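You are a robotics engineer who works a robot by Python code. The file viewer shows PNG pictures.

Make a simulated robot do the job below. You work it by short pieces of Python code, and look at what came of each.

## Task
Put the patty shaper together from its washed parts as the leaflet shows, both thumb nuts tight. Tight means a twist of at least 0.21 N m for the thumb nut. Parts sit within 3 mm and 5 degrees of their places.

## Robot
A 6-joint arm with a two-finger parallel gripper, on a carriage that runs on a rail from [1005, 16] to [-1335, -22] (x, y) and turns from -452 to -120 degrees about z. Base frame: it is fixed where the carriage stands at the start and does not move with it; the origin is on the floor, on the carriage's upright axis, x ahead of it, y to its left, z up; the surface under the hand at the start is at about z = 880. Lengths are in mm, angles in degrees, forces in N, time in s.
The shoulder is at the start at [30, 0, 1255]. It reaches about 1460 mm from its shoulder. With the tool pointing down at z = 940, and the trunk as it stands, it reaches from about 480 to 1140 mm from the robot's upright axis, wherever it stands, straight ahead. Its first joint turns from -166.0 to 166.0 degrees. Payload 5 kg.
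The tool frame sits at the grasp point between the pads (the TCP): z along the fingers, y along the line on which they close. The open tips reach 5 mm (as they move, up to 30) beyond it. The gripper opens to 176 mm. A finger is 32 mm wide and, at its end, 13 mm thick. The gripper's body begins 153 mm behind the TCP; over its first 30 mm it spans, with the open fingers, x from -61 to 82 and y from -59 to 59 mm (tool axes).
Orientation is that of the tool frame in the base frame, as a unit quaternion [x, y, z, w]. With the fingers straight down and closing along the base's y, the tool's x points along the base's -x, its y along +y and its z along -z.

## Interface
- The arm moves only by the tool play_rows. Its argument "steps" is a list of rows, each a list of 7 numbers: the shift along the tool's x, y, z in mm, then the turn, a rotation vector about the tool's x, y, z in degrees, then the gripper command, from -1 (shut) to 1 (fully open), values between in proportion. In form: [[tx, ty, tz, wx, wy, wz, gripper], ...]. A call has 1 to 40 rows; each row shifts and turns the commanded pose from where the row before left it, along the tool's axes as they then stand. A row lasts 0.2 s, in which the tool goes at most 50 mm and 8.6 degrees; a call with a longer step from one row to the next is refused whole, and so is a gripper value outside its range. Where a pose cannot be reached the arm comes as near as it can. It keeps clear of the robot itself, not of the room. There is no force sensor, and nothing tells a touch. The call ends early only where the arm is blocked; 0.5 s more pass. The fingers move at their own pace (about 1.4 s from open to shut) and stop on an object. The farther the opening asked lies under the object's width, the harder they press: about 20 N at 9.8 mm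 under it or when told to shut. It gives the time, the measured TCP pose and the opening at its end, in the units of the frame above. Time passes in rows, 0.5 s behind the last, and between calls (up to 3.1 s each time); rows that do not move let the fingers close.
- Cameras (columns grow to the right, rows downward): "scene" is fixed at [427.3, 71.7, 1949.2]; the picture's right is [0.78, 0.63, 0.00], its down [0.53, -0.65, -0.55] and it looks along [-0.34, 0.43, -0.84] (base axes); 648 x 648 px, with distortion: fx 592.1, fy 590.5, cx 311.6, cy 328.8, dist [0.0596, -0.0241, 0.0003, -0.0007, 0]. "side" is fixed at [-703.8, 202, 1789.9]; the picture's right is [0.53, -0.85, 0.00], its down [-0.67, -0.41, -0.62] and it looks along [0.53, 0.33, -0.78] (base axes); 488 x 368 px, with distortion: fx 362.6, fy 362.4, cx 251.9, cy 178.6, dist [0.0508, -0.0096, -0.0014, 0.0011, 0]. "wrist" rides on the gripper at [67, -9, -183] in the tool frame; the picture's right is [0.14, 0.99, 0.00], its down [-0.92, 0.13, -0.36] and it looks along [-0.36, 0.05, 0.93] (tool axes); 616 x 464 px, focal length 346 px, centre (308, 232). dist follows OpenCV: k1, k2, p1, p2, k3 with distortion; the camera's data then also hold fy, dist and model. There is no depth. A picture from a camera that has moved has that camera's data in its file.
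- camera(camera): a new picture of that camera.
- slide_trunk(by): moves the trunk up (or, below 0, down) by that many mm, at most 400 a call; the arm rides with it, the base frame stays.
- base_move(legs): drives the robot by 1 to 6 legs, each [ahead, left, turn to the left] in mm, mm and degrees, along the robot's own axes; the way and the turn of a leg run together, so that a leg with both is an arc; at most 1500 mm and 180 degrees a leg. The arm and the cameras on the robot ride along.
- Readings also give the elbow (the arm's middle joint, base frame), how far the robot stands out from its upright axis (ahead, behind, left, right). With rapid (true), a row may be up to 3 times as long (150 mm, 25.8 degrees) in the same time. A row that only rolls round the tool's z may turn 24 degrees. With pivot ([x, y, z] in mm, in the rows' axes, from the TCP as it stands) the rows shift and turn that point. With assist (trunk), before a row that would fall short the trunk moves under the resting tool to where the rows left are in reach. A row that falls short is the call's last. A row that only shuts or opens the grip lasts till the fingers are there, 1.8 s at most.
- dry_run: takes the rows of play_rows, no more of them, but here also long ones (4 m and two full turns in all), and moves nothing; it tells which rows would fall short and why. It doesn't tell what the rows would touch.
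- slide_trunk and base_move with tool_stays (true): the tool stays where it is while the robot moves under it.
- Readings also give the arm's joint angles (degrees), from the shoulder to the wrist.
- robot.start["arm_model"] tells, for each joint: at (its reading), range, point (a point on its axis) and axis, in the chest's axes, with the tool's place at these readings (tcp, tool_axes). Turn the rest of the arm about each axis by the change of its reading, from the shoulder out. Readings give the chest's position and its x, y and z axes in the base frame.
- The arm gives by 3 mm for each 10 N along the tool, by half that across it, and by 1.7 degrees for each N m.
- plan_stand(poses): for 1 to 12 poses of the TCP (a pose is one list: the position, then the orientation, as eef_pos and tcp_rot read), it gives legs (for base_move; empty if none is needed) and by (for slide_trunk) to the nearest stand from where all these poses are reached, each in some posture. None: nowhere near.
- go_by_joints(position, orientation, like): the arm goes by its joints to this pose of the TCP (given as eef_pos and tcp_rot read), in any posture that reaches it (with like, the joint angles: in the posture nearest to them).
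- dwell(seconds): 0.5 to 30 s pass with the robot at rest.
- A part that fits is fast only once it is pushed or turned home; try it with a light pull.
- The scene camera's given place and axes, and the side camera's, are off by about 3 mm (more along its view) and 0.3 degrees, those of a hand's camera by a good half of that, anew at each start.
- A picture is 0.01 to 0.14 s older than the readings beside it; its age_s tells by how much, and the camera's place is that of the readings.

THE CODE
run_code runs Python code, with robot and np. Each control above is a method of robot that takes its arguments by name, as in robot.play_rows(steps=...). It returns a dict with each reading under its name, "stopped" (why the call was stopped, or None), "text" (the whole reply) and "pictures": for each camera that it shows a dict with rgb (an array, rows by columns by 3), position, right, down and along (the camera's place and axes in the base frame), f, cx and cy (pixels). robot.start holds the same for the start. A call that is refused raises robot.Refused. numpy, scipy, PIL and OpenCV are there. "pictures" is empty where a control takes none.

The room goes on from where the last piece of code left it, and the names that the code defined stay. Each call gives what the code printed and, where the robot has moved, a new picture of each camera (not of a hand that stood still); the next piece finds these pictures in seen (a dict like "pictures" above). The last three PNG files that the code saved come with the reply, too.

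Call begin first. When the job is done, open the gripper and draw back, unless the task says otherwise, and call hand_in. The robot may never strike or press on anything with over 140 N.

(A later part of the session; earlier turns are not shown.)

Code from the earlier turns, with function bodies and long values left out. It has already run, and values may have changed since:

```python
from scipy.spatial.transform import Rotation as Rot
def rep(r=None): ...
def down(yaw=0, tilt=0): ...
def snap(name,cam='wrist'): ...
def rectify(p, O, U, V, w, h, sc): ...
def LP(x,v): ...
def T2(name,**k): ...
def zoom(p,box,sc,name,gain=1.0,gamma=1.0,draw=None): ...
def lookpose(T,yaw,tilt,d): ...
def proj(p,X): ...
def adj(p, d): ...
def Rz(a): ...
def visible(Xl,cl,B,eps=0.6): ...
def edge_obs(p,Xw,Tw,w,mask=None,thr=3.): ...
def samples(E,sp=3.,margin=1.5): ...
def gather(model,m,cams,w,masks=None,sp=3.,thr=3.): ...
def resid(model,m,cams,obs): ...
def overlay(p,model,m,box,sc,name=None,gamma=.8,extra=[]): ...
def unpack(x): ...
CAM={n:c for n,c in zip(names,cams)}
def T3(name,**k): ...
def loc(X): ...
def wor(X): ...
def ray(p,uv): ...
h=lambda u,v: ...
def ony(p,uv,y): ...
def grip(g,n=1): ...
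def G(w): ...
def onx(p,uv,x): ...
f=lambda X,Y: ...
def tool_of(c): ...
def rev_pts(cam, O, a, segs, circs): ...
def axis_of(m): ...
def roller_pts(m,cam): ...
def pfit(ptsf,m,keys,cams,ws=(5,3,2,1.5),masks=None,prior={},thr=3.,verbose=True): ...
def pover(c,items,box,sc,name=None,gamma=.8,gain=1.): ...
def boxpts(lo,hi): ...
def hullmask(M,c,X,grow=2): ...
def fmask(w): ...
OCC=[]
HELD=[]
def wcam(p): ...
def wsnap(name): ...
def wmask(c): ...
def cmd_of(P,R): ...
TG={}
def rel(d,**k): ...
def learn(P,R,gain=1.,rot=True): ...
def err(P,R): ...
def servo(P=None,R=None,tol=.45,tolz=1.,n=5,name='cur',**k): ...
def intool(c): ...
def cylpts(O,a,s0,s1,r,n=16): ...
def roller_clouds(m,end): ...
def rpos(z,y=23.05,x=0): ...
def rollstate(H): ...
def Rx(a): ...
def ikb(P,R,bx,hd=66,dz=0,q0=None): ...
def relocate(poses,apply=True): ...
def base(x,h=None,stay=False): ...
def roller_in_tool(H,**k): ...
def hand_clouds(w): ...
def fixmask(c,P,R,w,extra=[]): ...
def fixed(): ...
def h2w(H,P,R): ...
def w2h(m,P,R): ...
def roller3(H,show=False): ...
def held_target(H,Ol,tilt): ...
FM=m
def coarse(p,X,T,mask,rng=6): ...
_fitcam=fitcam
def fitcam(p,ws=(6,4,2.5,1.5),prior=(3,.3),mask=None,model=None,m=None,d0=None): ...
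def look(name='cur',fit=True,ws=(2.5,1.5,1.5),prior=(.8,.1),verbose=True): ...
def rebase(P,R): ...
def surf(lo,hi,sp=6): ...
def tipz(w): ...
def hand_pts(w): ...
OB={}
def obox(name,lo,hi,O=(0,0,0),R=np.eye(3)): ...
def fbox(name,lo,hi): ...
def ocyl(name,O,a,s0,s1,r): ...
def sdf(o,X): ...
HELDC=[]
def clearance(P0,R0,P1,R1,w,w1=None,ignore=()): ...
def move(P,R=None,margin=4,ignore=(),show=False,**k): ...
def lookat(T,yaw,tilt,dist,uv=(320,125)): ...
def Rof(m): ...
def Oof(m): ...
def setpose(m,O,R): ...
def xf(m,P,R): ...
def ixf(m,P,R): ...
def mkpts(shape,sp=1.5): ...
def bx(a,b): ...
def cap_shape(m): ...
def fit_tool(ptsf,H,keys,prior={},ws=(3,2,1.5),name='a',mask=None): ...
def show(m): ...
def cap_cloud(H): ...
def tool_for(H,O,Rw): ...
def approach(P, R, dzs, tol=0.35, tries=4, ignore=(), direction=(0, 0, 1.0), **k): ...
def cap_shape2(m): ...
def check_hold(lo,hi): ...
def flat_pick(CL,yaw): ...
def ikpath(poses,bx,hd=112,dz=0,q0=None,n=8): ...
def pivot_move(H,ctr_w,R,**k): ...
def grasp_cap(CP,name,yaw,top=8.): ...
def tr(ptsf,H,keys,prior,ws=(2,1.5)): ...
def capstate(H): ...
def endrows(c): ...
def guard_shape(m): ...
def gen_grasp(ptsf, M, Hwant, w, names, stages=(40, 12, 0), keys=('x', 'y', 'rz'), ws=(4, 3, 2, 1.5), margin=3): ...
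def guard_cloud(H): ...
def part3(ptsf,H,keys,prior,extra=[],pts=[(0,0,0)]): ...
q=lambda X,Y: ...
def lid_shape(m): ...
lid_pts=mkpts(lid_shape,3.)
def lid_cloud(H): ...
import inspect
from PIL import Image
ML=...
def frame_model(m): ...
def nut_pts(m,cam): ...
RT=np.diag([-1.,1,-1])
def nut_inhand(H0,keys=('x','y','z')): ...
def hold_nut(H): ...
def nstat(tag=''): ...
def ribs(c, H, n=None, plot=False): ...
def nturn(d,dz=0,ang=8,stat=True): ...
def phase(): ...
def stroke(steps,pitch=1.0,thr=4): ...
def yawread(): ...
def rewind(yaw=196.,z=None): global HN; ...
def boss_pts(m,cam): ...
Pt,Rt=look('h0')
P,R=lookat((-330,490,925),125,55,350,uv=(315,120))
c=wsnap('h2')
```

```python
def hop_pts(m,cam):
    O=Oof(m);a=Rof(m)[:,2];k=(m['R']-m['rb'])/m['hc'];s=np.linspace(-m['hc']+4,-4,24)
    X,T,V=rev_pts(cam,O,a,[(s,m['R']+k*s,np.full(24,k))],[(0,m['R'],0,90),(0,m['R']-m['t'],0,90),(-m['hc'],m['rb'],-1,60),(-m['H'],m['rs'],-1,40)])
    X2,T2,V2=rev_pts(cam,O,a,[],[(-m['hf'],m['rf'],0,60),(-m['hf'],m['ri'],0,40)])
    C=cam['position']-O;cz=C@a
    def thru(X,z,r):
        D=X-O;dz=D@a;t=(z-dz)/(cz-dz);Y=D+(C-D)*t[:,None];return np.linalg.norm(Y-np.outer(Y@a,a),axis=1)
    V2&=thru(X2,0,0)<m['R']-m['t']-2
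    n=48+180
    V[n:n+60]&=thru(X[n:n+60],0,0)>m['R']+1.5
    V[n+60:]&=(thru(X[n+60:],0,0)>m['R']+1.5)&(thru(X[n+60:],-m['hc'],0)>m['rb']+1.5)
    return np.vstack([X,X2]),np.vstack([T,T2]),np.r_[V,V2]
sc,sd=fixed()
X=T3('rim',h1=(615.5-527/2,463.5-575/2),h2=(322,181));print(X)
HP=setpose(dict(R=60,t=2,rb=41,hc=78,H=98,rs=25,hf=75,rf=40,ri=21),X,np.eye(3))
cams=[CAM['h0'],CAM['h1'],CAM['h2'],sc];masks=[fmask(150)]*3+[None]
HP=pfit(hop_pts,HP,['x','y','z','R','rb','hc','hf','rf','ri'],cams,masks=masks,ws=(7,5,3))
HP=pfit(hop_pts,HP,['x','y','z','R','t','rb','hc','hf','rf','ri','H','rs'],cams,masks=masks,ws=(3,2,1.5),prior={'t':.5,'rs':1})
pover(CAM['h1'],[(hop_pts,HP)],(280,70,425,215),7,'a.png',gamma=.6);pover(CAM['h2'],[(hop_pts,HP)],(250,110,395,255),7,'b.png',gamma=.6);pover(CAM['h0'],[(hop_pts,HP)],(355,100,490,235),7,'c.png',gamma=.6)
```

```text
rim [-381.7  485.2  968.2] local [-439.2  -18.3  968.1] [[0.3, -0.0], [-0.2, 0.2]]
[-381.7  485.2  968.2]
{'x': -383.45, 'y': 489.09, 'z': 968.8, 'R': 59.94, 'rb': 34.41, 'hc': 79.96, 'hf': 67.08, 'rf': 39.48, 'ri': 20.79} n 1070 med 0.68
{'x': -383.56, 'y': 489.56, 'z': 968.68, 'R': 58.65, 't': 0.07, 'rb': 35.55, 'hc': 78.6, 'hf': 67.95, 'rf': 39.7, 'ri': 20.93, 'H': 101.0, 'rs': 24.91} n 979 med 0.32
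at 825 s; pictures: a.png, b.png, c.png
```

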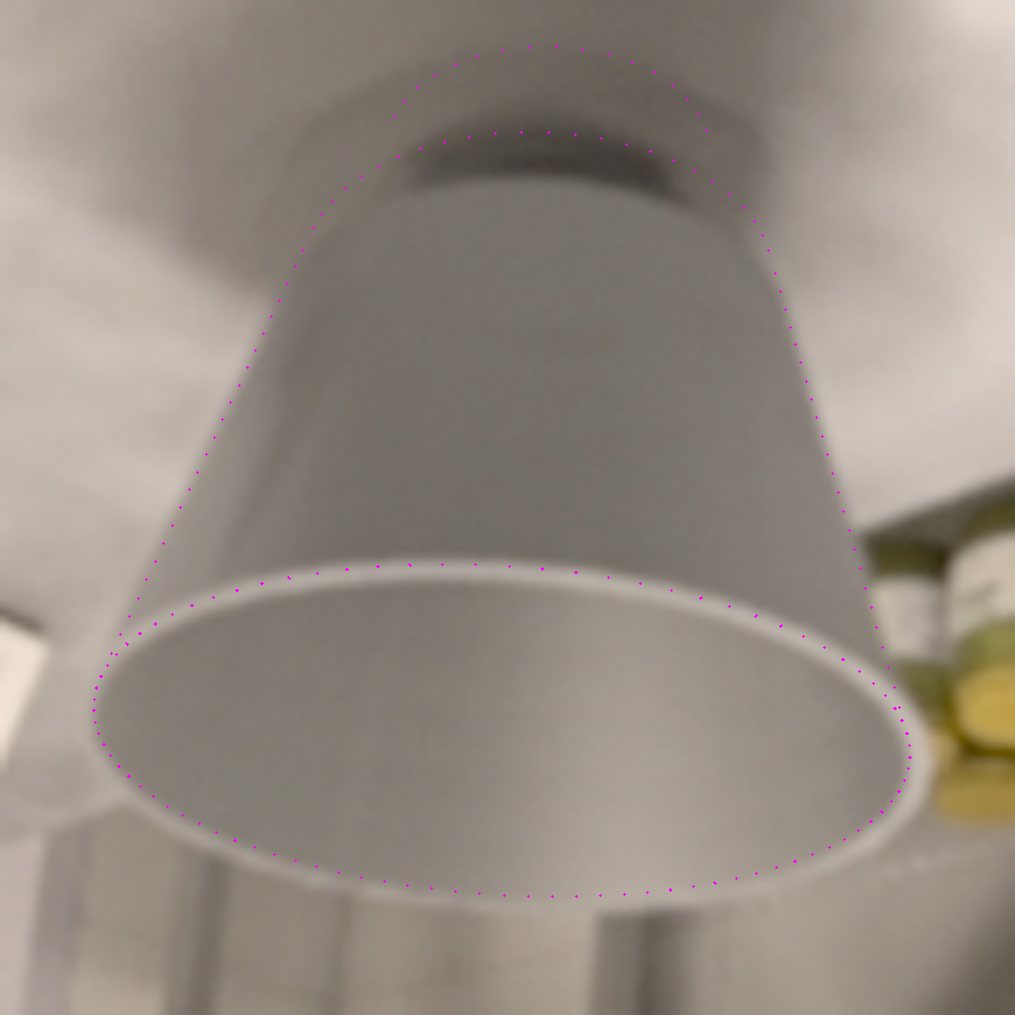

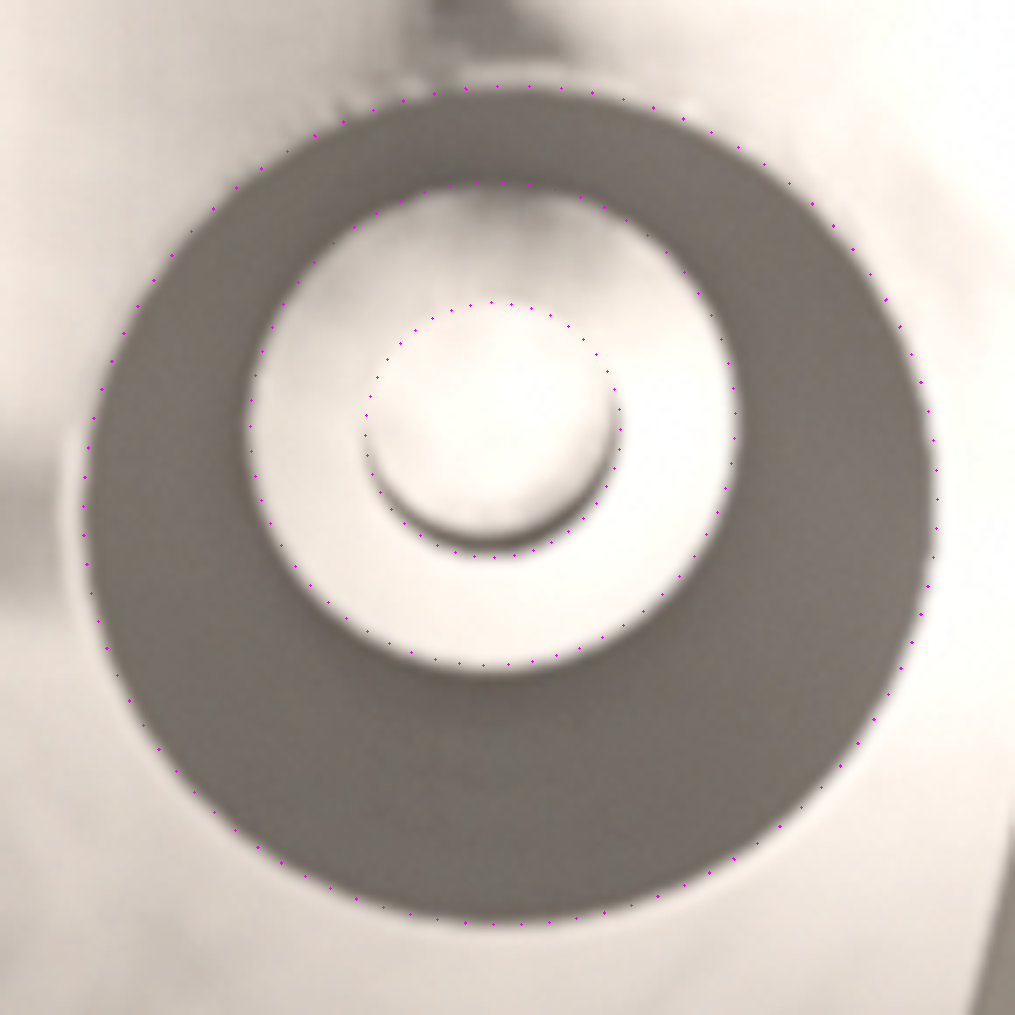

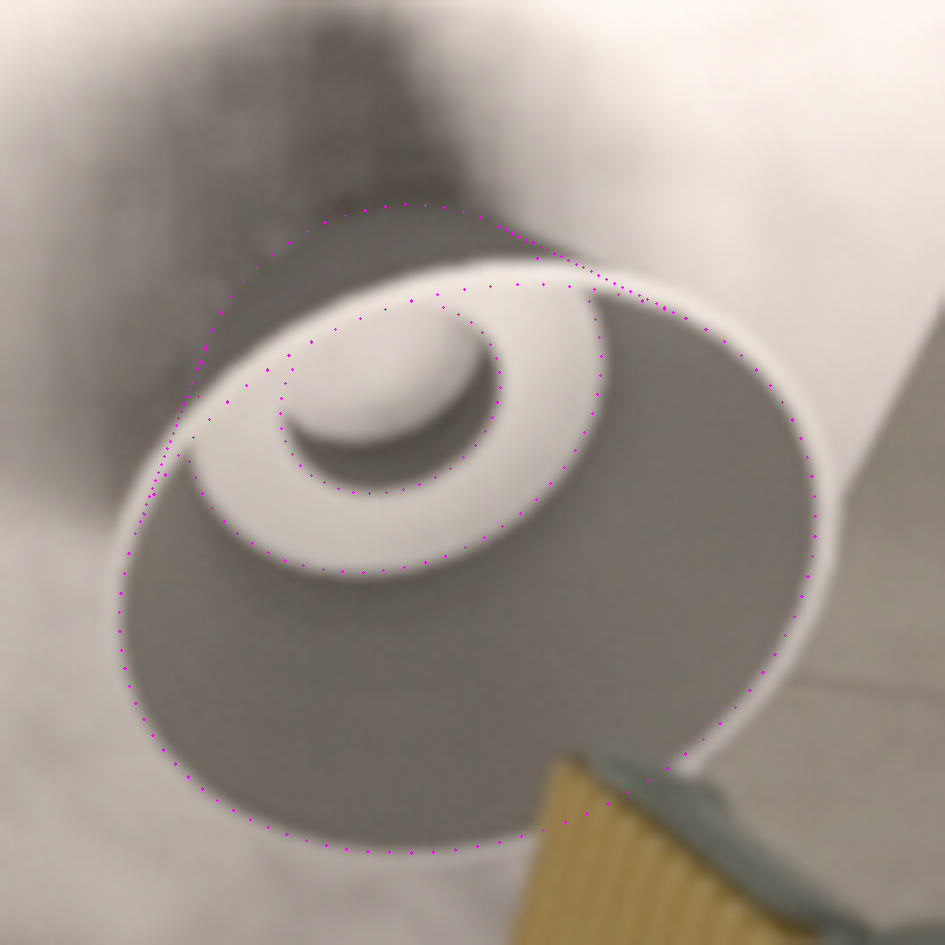

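```python
HP=pfit(hop_pts,dict(HP,R=61.3,t=2.7,rb=39.5,hc=71,H=90.7,rs=24.5),['x','y','z','R','t','rb','hc','hf','rf','ri','H','rs'],cams,masks=masks,ws=(1.5,1.2,1.2),prior={'t':.5,'rs':1,'H':1})
def push_pts(m,cam):
    O=Oof(m);a=Rof(m)[:,2]
    seg=lambda s0,s1,r,n:(np.linspace(s0,s1,n),np.full(n,r),np.zeros(n))
    X,T,V=rev_pts(cam,O,a,[seg(-m['hk']+5,-5,m['rk'],5),seg(-m['zf']+10,-m['hk']-12,m['rst'],16),seg(-m['H']+3,-m['zf']-m['tf']-8,m['rp'],5)],[(0,m['rk']-m['ek'],1,36),(-m['hk'],m['rk'],-1,36),(-m['zf'],m['rfl'],1,60),(-m['zf']-m['tf'],m['rfl'],-1,60),(-m['H'],m['rp'],-1,36)])
    C=cam['position']-O;cz=C@a;D=X-O;dz=D@a
    for z,r in [(0,m['rk']-1),(-m['hk']/2,m['rk']),(-m['hk'],m['rk']),(-m['zf'],m['rfl']),(-m['zf']-m['tf'],m['rfl'])]+[(zz,m['rst']) for zz in np.arange(-m['zf'],-m['hk'],8)]:
        t=(z-dz)/(cz-dz);Y=D+(C-D)*t[:,None];rr=np.linalg.norm(Y-np.outer(Y@a,a),axis=1);V&=~((rr<r+.3)&(z>dz+m['hk']*.55))
    return X,T,V
X=T3('ptop',h1=(615.5-868/2,463.5-571/2),h0=(291,216),);print(X)
X2=T3('pfl',h1=(615.5-826/2,463.5-774/2),h0=(297,171),);print(X2)
pover(CAM['h1'],[(hop_pts,HP)],(280,70,425,215),7,'a.png',gamma=.6)
zoom(CAM['h1'],(150,10,260,200),6,'b.png');zoom(CAM['h0'],(260,135,335,240),9,'c.png')
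```

```text
{'x': -383.58, 'y': 489.44, 'z': 968.78, 'R': 59.79, 't': 1.3, 'rb': 39.84, 'hc': 68.11, 'hf': 68.01, 'rf': 39.8, 'ri': 20.93, 'H': 90.52, 'rs': 24.51} n 737 med 0.27
ptop [-231.9  531.  1012.2] local [-288.6   24.9 1012.2] [[0.0, -0.0], [-0.0, 0.0]]
[-231.9  531.  1012.2]
pfl [-231.4  528.5  916.8] local [-288.1   22.4  916.8] [[1.1, -0.0], [-0.6, 0.3]]
[-231.4  528.5  916.8]
at 825 s; pictures: a.png, b.png, c.png
```

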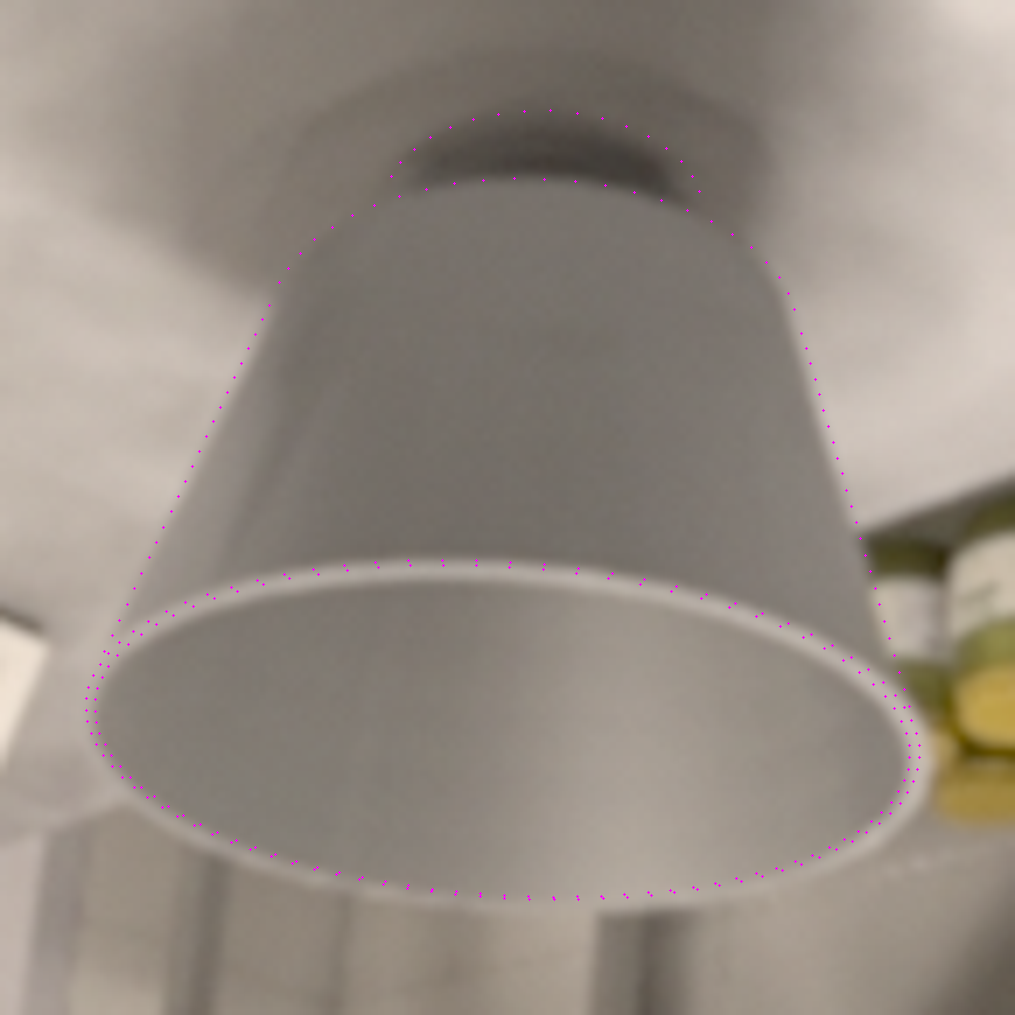

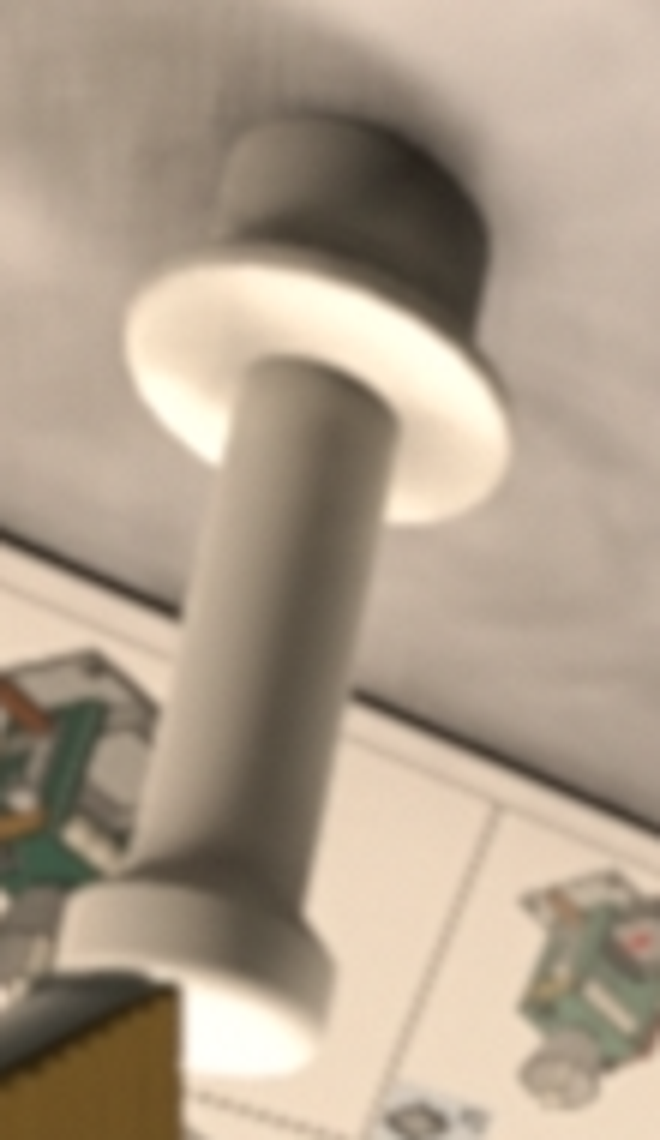

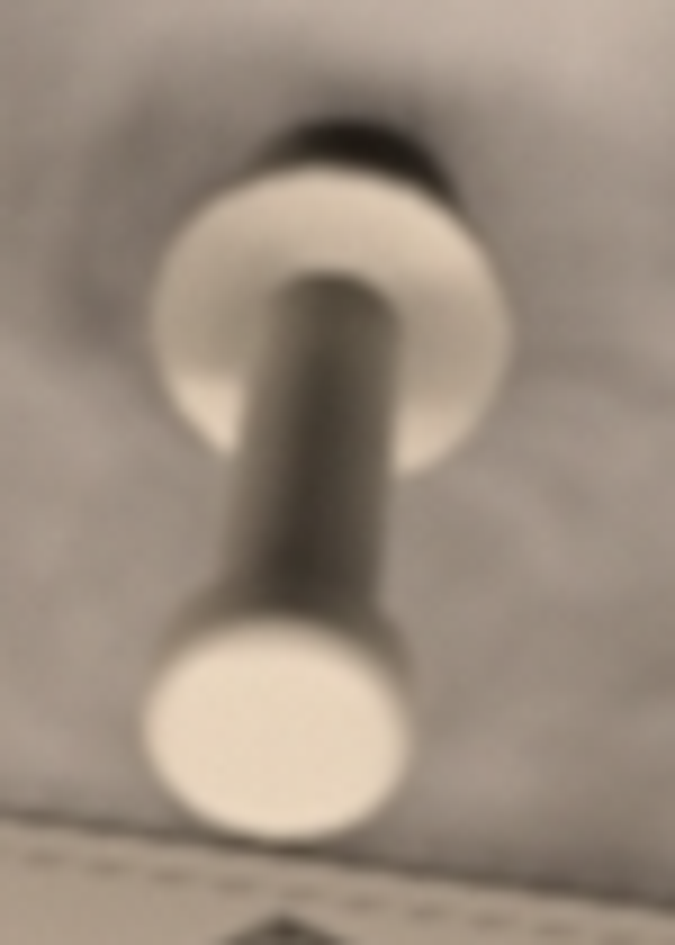

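```python
PU=setpose(dict(rk=16.5,hk=16,ek=1,rst=11,zf=97,tf=4,rfl=27.5,rp=20,H=134),(-231.5,531,1012),np.eye(3))
cams2=[CAM['h0'],CAM['h1'],sc];mk2=[fmask(150),fmask(150),None]
PU=pfit(push_pts,PU,['x','y','z','rk','hk','rst','zf','rfl','rp','H'],cams2,masks=mk2,ws=(4,3,2,1.5))
pover(CAM['h1'],[(push_pts,PU)],(150,10,260,200),6,'b.png');pover(CAM['h0'],[(push_pts,PU)],(260,135,335,240),9,'c.png')
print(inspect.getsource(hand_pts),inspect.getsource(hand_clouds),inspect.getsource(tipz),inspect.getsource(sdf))
```

```text
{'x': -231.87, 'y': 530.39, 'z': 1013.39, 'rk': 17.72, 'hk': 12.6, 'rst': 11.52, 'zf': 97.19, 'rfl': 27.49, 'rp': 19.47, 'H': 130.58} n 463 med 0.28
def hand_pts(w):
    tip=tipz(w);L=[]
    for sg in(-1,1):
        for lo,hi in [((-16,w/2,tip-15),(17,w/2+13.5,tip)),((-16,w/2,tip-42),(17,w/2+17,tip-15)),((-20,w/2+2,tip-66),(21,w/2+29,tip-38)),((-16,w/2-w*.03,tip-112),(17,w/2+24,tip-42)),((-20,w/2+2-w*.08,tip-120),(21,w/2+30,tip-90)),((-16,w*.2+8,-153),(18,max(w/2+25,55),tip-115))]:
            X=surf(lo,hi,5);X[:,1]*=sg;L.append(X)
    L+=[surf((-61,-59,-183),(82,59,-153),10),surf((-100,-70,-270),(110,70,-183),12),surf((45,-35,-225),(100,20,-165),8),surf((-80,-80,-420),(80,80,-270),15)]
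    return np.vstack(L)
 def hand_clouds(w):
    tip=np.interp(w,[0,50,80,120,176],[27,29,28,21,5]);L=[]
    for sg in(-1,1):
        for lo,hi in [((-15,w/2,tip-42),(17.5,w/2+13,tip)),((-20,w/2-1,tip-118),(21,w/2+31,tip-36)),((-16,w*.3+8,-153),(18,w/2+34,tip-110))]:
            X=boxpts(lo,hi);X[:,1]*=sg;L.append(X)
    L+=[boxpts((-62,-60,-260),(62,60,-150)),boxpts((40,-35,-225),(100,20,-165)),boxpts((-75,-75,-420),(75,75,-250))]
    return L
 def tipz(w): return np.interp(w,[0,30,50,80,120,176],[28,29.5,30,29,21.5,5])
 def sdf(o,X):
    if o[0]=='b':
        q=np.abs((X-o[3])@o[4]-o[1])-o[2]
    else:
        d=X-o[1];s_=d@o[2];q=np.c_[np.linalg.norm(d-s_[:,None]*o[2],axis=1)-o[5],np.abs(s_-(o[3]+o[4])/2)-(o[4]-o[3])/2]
at 825 s; pictures: b.png, c.png
```

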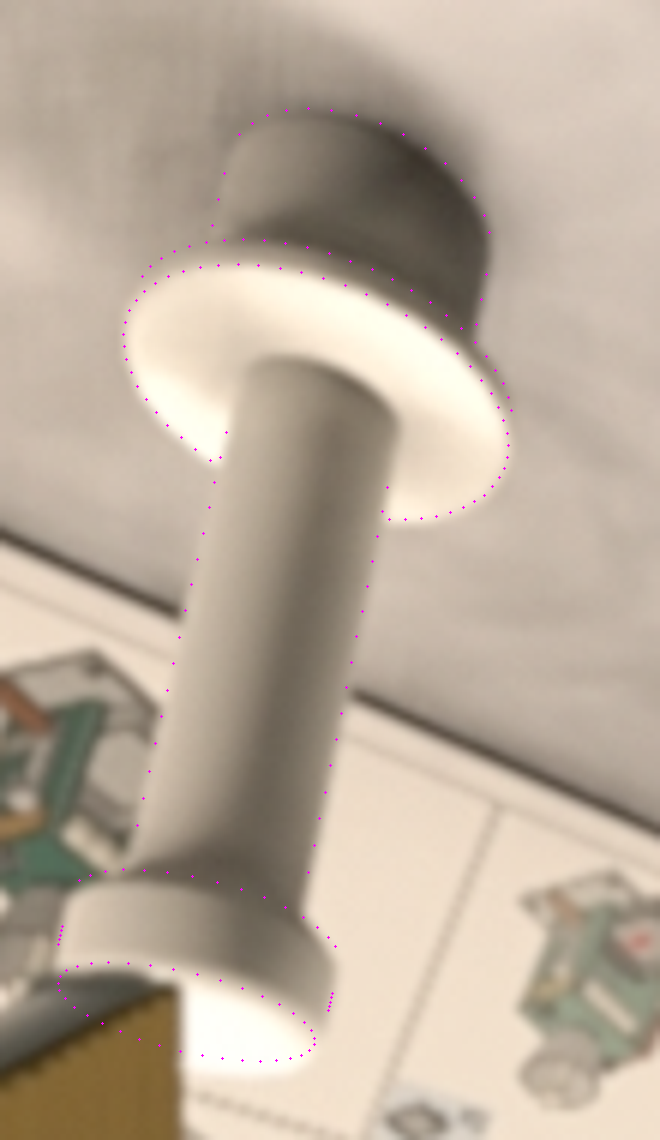

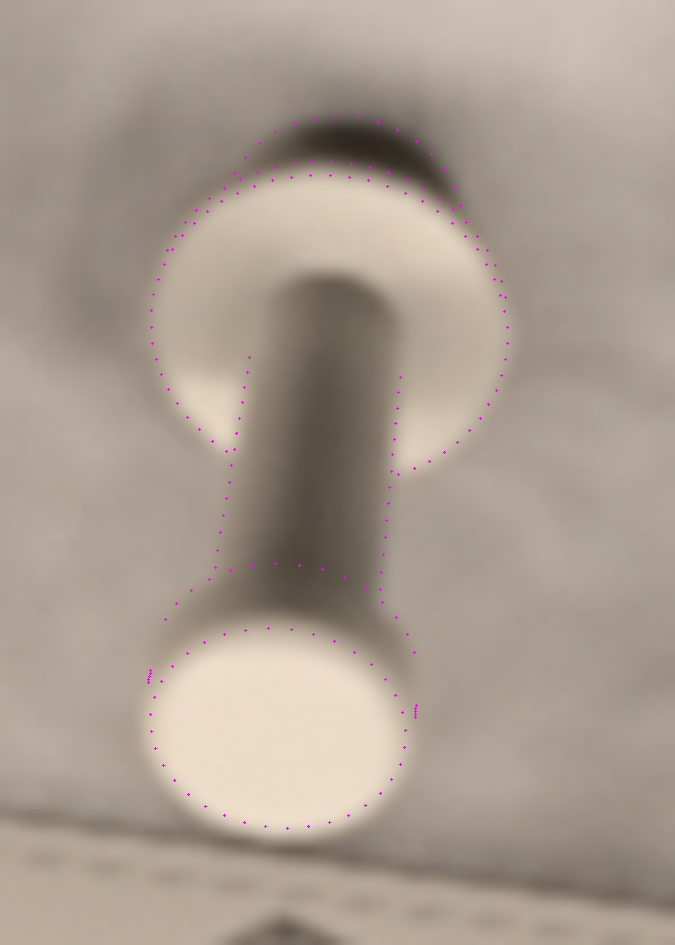

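```python
def hop2_pts(m,cam):
    O=Oof(m);a=Rof(m)[:,2]
    X,T,V=rev_pts(cam,O,a,[],[(0,m['Ri'],0,90),(-m['hf'],m['rf'],0,60),(-m['hf'],m['ri'],0,40)])
    C=cam['position']-O;cz=C@a;D=X-O;dz=D@a;t=(0-dz)/(cz-dz);Y=D+(C-D)*t[:,None];rr=np.linalg.norm(Y-np.outer(Y@a,a),axis=1)
    V[90:]&=rr[90:]<m['Ri']-2
    return X,T,V
HP=setpose(dict(HP,Ri=58.5),Oof(HP),Rz(1))
ocyl('hopper',(HP['x'],HP['y'],0),(0,0,1),878,969,61.5)
ocyl('pusher',(PU['x'],PU['y'],0),(0,0,1),878,1014,18);ocyl('pusher2',(PU['x'],PU['y'],0),(0,0,1),878,917,28)
HHw=setpose(HP,(0.6,0,-0.5),RT)
move(np.array([HP['x'],HP['y'],1090.]),down(1,0),step=30)
H,c=gen_grasp(hop2_pts,HP,HHw,146,['hopper'],stages=(40,15,0),keys=('x','y','z'),ws=(3,2,1.5),margin=3)
m=xf(H,*tool_of(c));pover(c,[(hop2_pts,m)],(170,90,450,370),3,'a.png',gamma=.6);print(rep())
```

```text
in tool ([-0.73, 0.76, 38.92], [-179.9, -0.18, -179.92]) want [ 0.6  0.  39.5]
 in tool ([1.31, -0.47, 14.05], [-179.95, -0.19, -179.95]) want [ 0.6  0.  14.5]
 in tool ([1.08, -0.22, -0.31], [-179.83, -0.09, -179.9]) want [ 0.6  0.  -0.5]
t 833.2 pos [-383.1  488.8  969.5] cmd [-382.9  488.7  969.6] drot [-0.19, -0.15, 0.22] open 146.3 q [61.0, 37.4, 0.0, 126.7, -0.5, 15.8, 51.3] stop None
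None
at 833 s; pictures: scene, wrist, side, a.png
```

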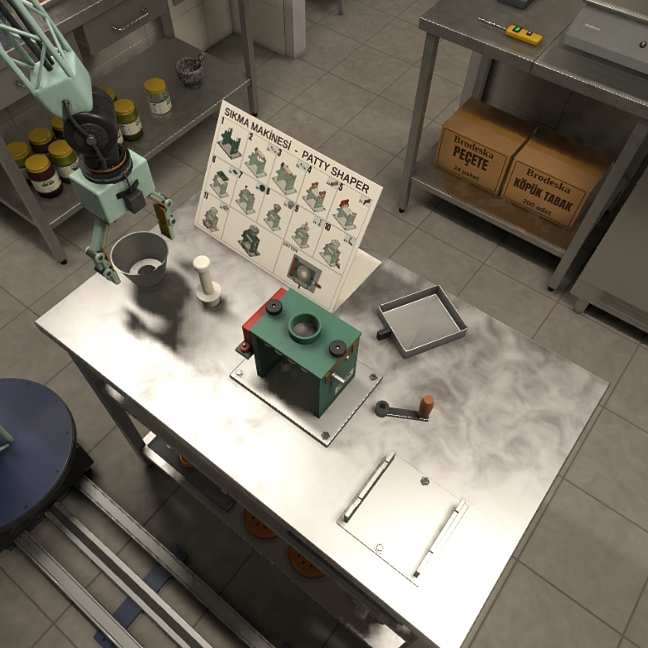

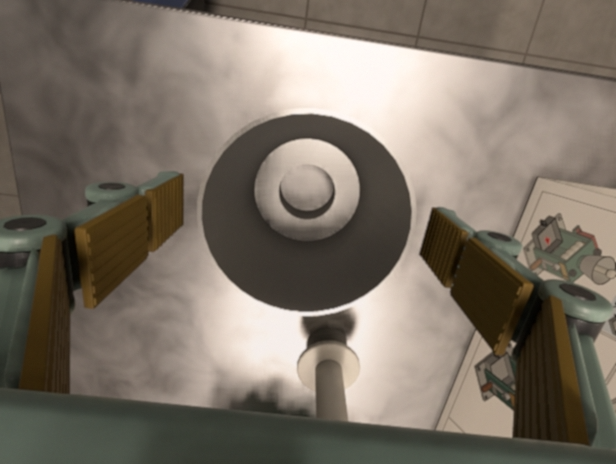

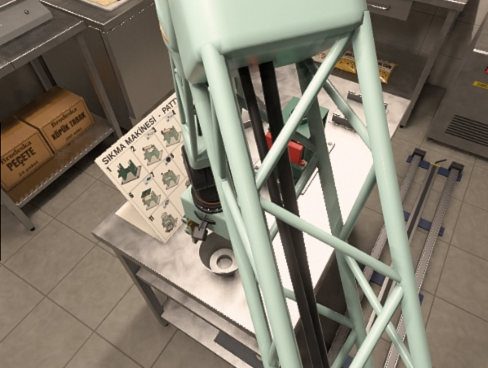

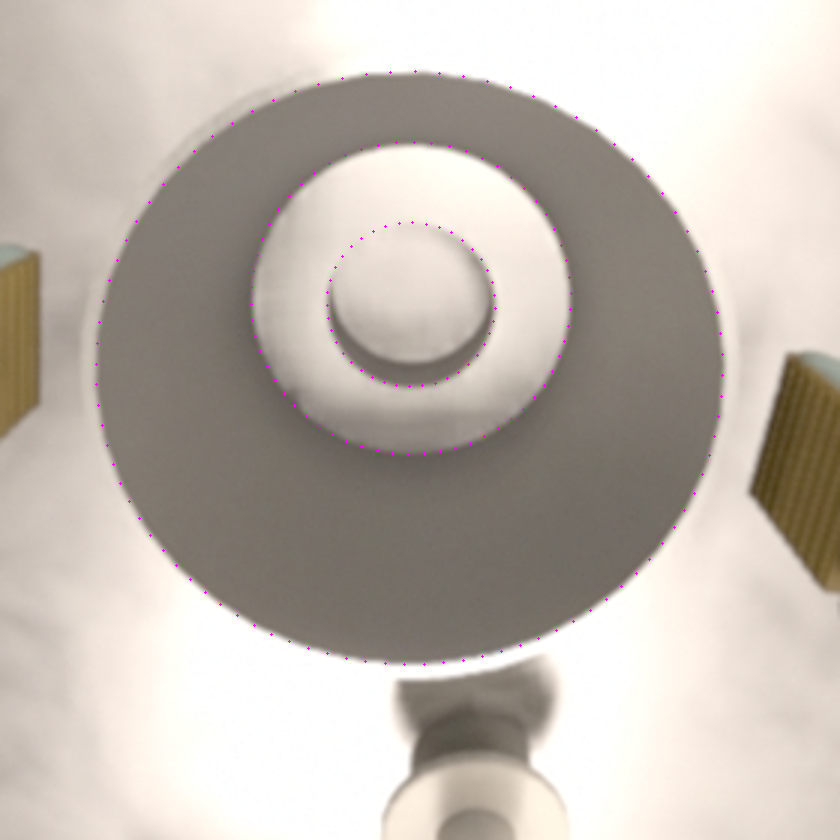

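```python
grip(G(128));grip(-1);print(rep())
def inhand(ptsf,H0,keys=('x','y','z','rx','ry'),prior={'z':2,'rx':3,'ry':3}):
    c=wsnap('a');Pt,Rt=tool_of(c);m=pfit(ptsf,xf(H0,Pt,Rt),list(keys),[c],masks=[fmask(c['open'])],ws=(4,2.5,1.5,1.2),prior=prior,verbose=False);H=ixf(m,Pt,Rt);print('in hand',show(H),'open',c['open']);return H,m,c
HH,m,c=inhand(hop2_pts,H)
del OB['hopper']
rel([0,0,15],step=5,hold=2,margin=0);check_hold(112,126)
HH,m,c=inhand(hop2_pts,HH)
pover(c,[(hop2_pts,m)],(170,90,450,370),3,'a.png',gamma=.6);print(rep())
```

```text
t 835.3 pos [-383.9  489.2  970.7] cmd [-382.9  488.7  969.6] drot [0.04, -0.04, 0.11] open 114.9 q [61.1, 37.4, 0.0, 126.7, 0.9, 16.0, 49.8] stop None
None
in hand ([0.17, -0.17, 0.44], [179.42, 0.07, -179.9]) open 114.9
in hand ([0.19, -0.13, 0.58], [179.34, 0.26, -179.9]) open 114.9
t 836.5 pos [-382.   489.4  984.6] cmd [-382.9  488.7  984.6] drot [-0.07, -0.04, 0.11] open 114.9 q [61.2, 36.1, 0.0, 126.4, 0.7, 17.6, 49.9] stop None
None
at 836 s; pictures: scene, wrist, side, a.png
```

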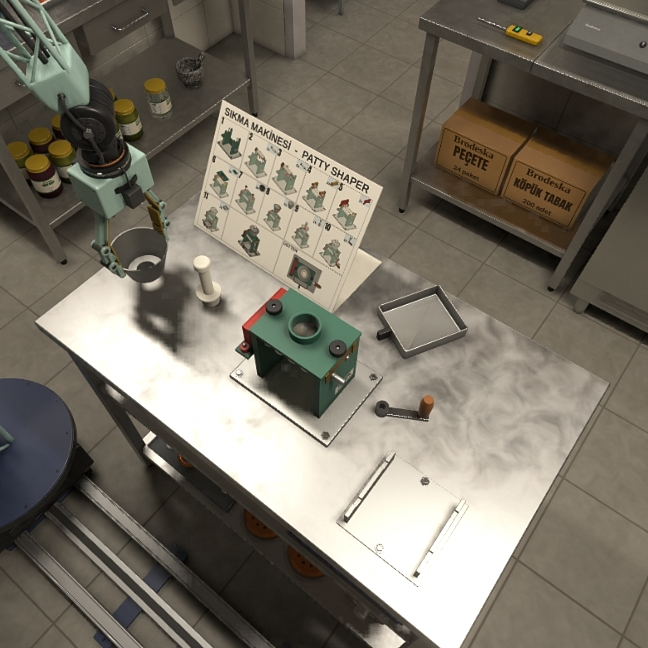

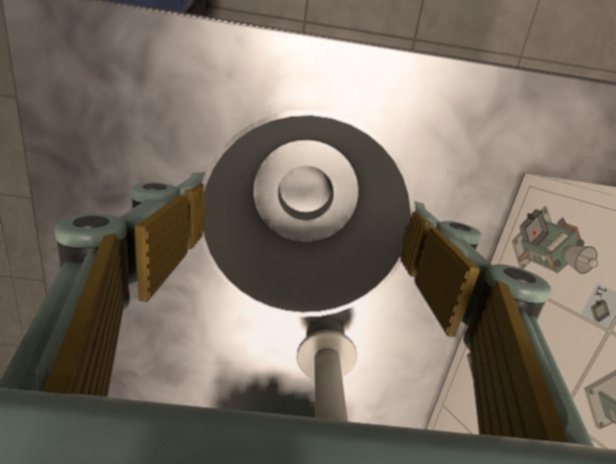

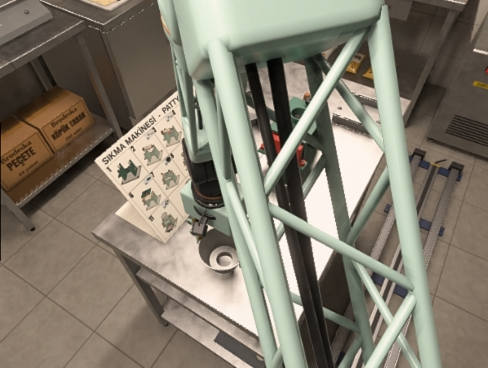

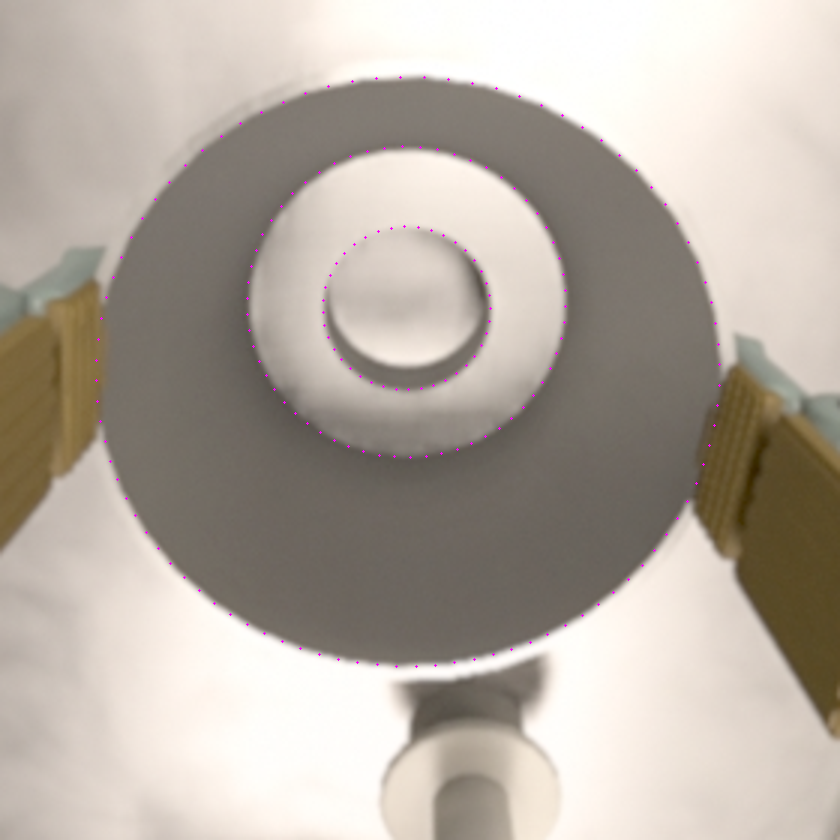

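```python
def hold_rev(H,prof):
    HELD.clear();HELDC.clear();O=Oof(H);R_=Rof(H)
    X=np.array([O+R_@np.array([r*np.cos(t),r*np.sin(t),z]) for t in np.arange(24)*np.pi/12 for z,r in prof]);HELD.append(X);HELDC.append(X)
hold_rev(HH,[(0,62),(-20,56),(-45,48),(-69,41),(-78,25),(-91,25)])
move(np.array([-380,489,1195.]),down(1,0),step=15,hold=1);check_hold(112,118)
HH2,m,c=inhand(hop2_pts,HH)
C0=Oof(ML)
move(np.array([C0[0],C0[1],1195.]),down(1,0),step=16,hold=3);check_hold(112,118)
HH2,m,c=inhand(hop2_pts,HH2)
Pt,Rt=look();print(err(Pt,Rt))
overlay(CAM['cur'],frame_model,FM,(130,0,490,360),3,'a.png');print(rep())
```

```text
in hand ([0.17, -0.17, 0.71], [179.5, 0.42, -179.9]) open 114.9
in hand ([0.31, -0.14, 1.04], [179.56, 0.86, -179.91]) open 114.9
cur tool [56.97, 510.49, 1195.05] -cmd [0.75, -1.05, -0.52] rot-cmd [-0.06, 0.05, 0.13] ([-0.74, -0.31, 1.02], 101, np.float64(0.13))
(array([-0.2, -0.9,  0. ]), array([0. , 0.2, 0. ]))
t 846.2 pos [  56.6  510.2 1194.3] cmd [  56.2  511.5 1195.6] drot [0.04, -0.04, 0.11] open 114.9 q [81.5, 46.3, 0.0, 66.8, 0.2, 67.0, 30.2] stop None
None
at 846 s; pictures: scene, wrist, side, a.png
```

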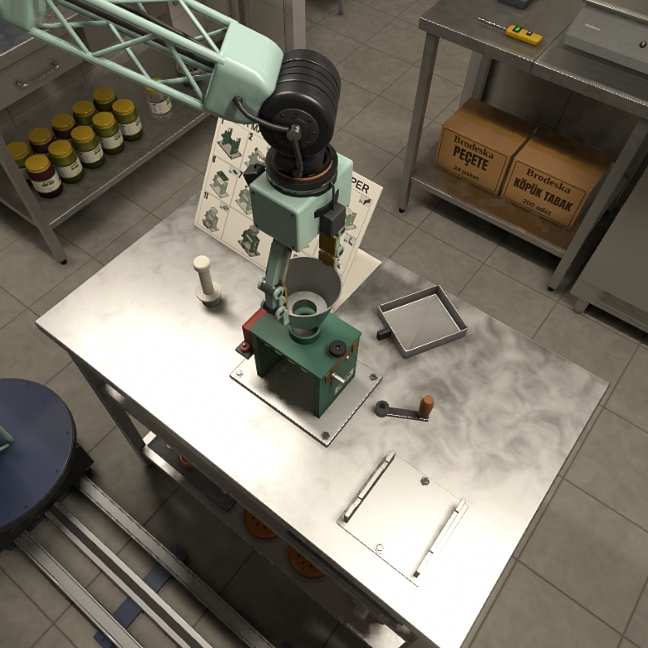

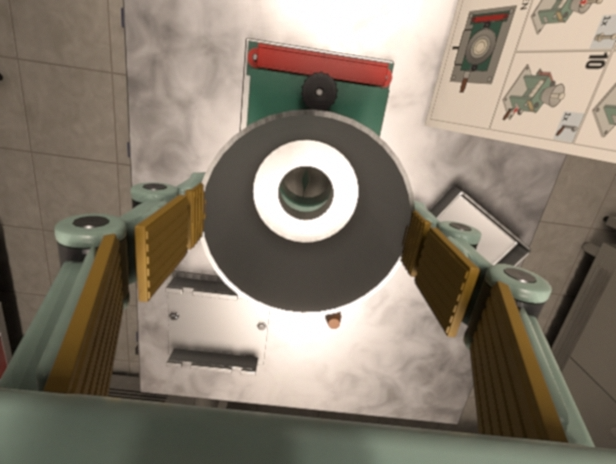

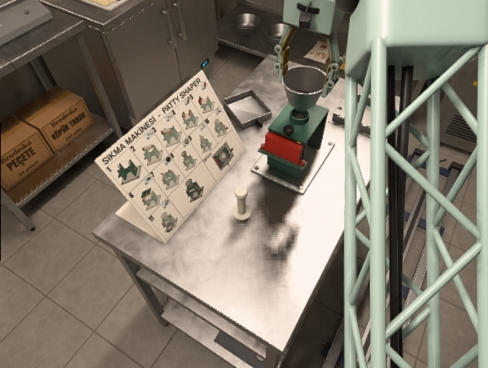

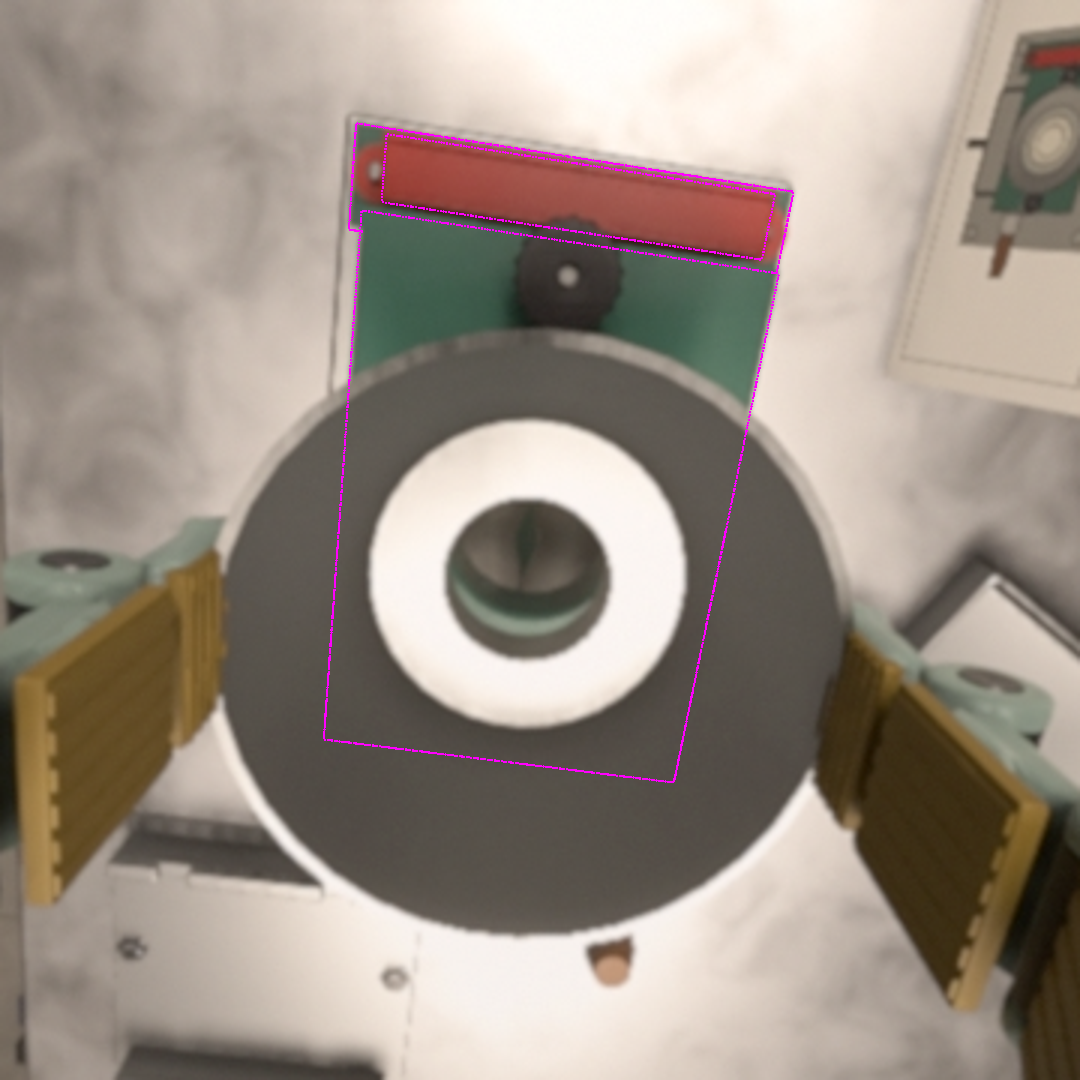

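```python
PRH={'x':1.5,'y':1.5,'z':1.5,'rx':1.5,'ry':1.5}
HK=['x','y','z','rx','ry']
HH3,m,P,R,sc,sd=part3(hop2_pts,HH2,HK,PRH,pts=[(0,0,0),(0,0,-90.5)])
Ph,Rh=tool_for(HH3,(C0[0],C0[1],1077.5+90.5),Rz(1));print(Ph,Rot.from_matrix(Rh@down(1,0).T).as_rotvec(degrees=True))
Pt,Rt=approach(Ph,Rh,[18,10,4],tol=.5,tries=3,ignore=['collar','lid'])
HH4,m,P,R,sc,sd=part3(hop2_pts,HH3,HK,PRH,pts=[(0,0,0),(0,0,-90.5)])
pover(CAM['cur'],[(hop2_pts,m),(lid_pts,ML)],(240,125,375,260),7,'a.png',gamma=.6)
pover(sc,[(hop_pts,m)],(260,240,360,360),8,'b.png',gamma=.6);print(loc(C0))
```

```text
err [-0.15, -0.92, 0.08] [0.01, 0.21, 0.05] hand ([0.19, -0.11, 0.66], [179.45, 0.26, -179.9]) at [[-0.3, -0.8, 1194.4], [-0.2, -1.6, 1103.9]] ([-0.72, -0.33, 1.04], 101, np.float64(0.11))
[  57.3  511.5 1168.7] [0.5 0.3 0.1]
 dz 18 err [1.43, -0.27, -1.51] [-0.16, 0.18, 0.03] ([1.43, -0.23, 0.89], 140, np.float64(0.26))
 dz 10 err [-1.55, -1.3, 0.87] [0.13, -0.08, 0.01] ([-0.5, -0.89, 1.07], 97, np.float64(0.11))
 dz 4 err [1.7, -0.37, 0.51] [0.13, -0.09, -0.05] ([1.19, -0.53, 0.87], 133, np.float64(0.3))
 dz 4 err [0.16, -0.04, -0.42] [-0.2, 0.28, -0.05] ([1.79, 0.02, 0.7], 136, np.float64(0.26))
err [0.16, -0.04, -0.42] [-0.2, 0.28, -0.05] hand ([0.36, -0.16, 0.18], [179.42, 0.15, -179.9]) at [[0.0, 0.2, 1172.1], [-0.6, -0.2, 1081.6]] ([1.8, 0.02, 0.69], 136, np.float64(0.24))
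[   0.     0.3 1056.4]
at 850 s; pictures: scene, wrist, side, a.png, b.png
```

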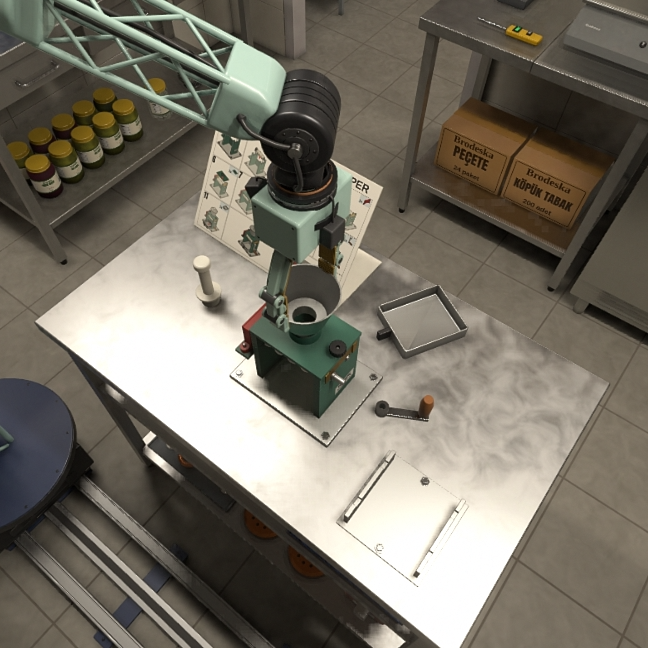

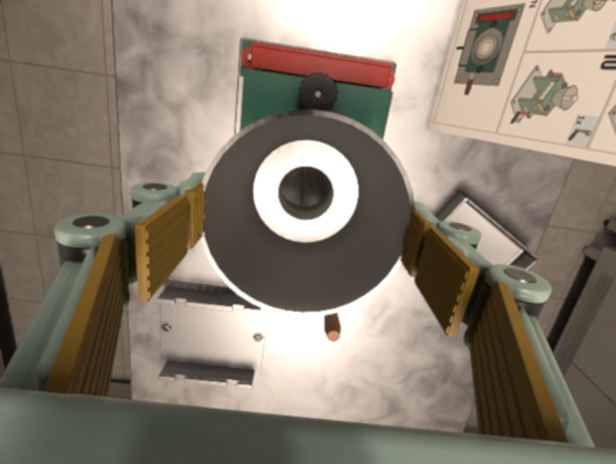

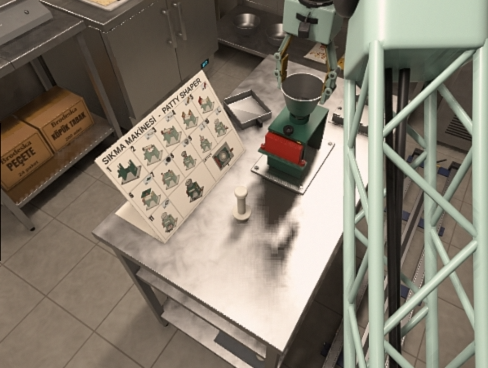

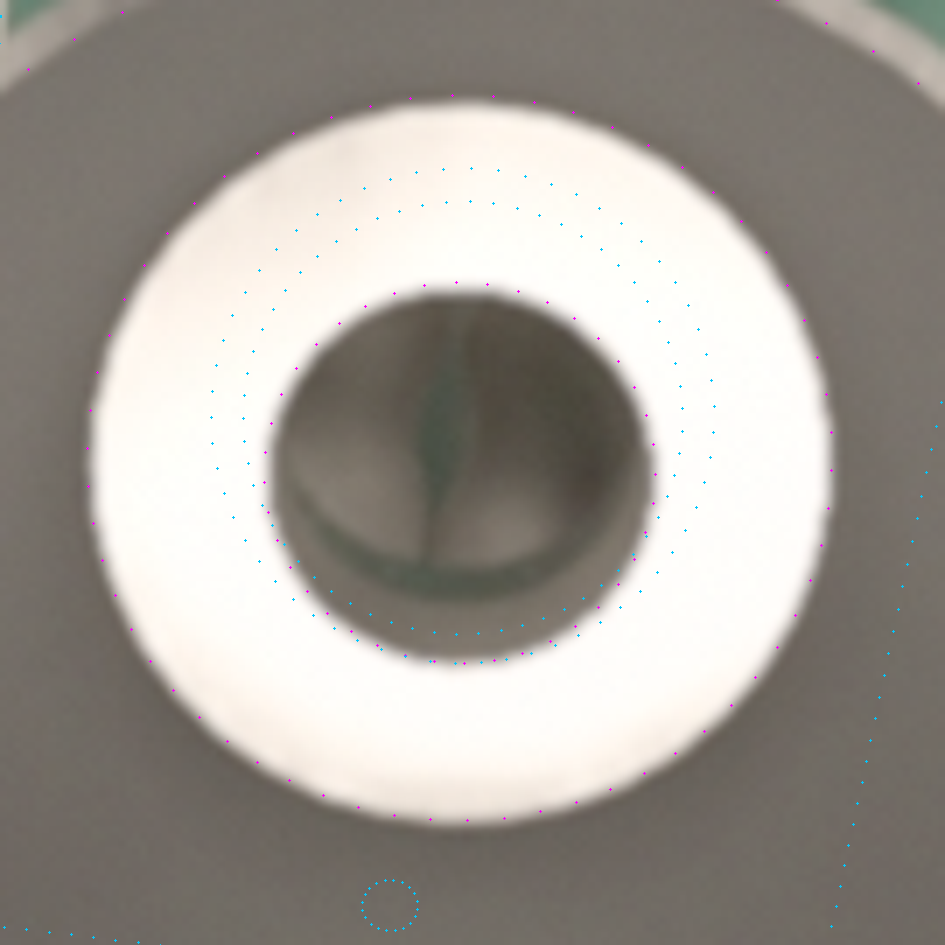

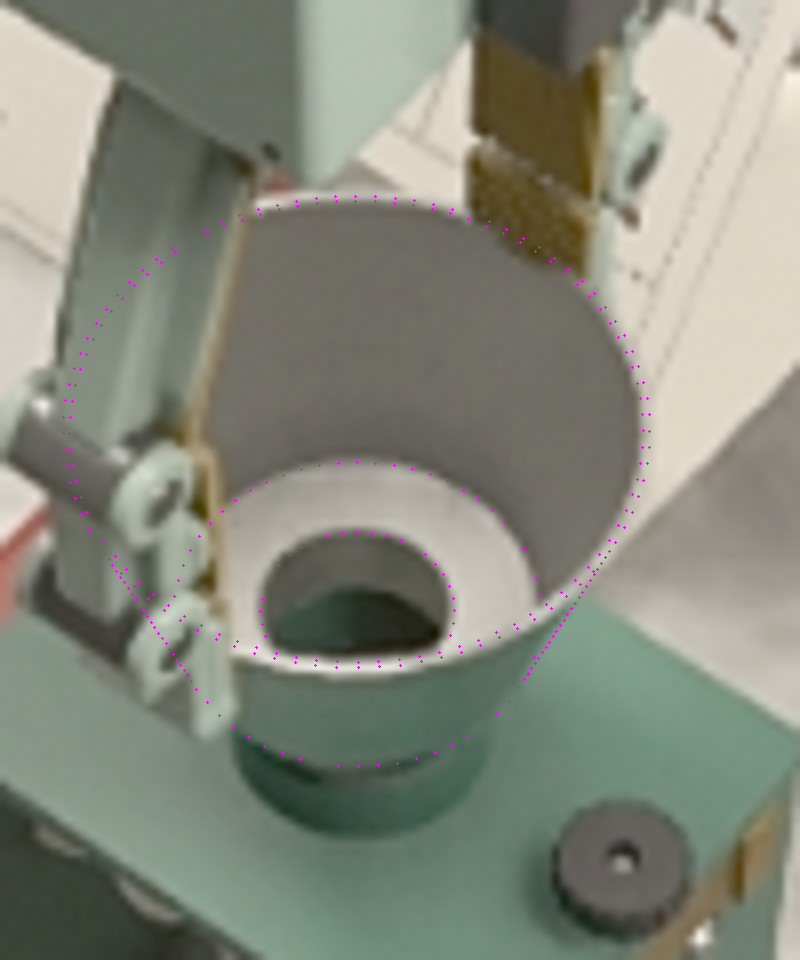

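```python
c0=wsnap('t');P0,R0=tool_of(c0);M=wmask(c0);res=[]
for dx in (-2,-1,0,1,2):
    d,n,e=_fitcam(c0,(1.5,1.2,1.2),(.8,.1),M,frame_model,FM,[0,dx,0,0,0,0]);c2=adj(c0,d);P,R=tool_of(c2);print(dx,(P-P0).round(2),n,round(e,3));res.append(c2)
overlay(CAM['cur'],frame_model,FM,(225,25,410,140),6,'a.png')
print(rep())
```

```text
-2 [-0.9 -0.   0.7] 84 0.144
-1 [-0.9 -0.   0.7] 84 0.144
0 [0.5 0.  0.8] 55 0.241
1 [1.4 0.  0.8] 104 0.159
2 [1.5 0.  0.8] 106 0.16
t 849.9 pos [  56.7  510.7 1171.4] cmd [  55.   513.1 1173.7] drot [-0.13, 0.32, 0.13] open 114.9 q [81.6, 47.1, 0.0, 67.9, 0.7, 65.3, 29.9] stop None
None
at 850 s; pictures: a.png
```

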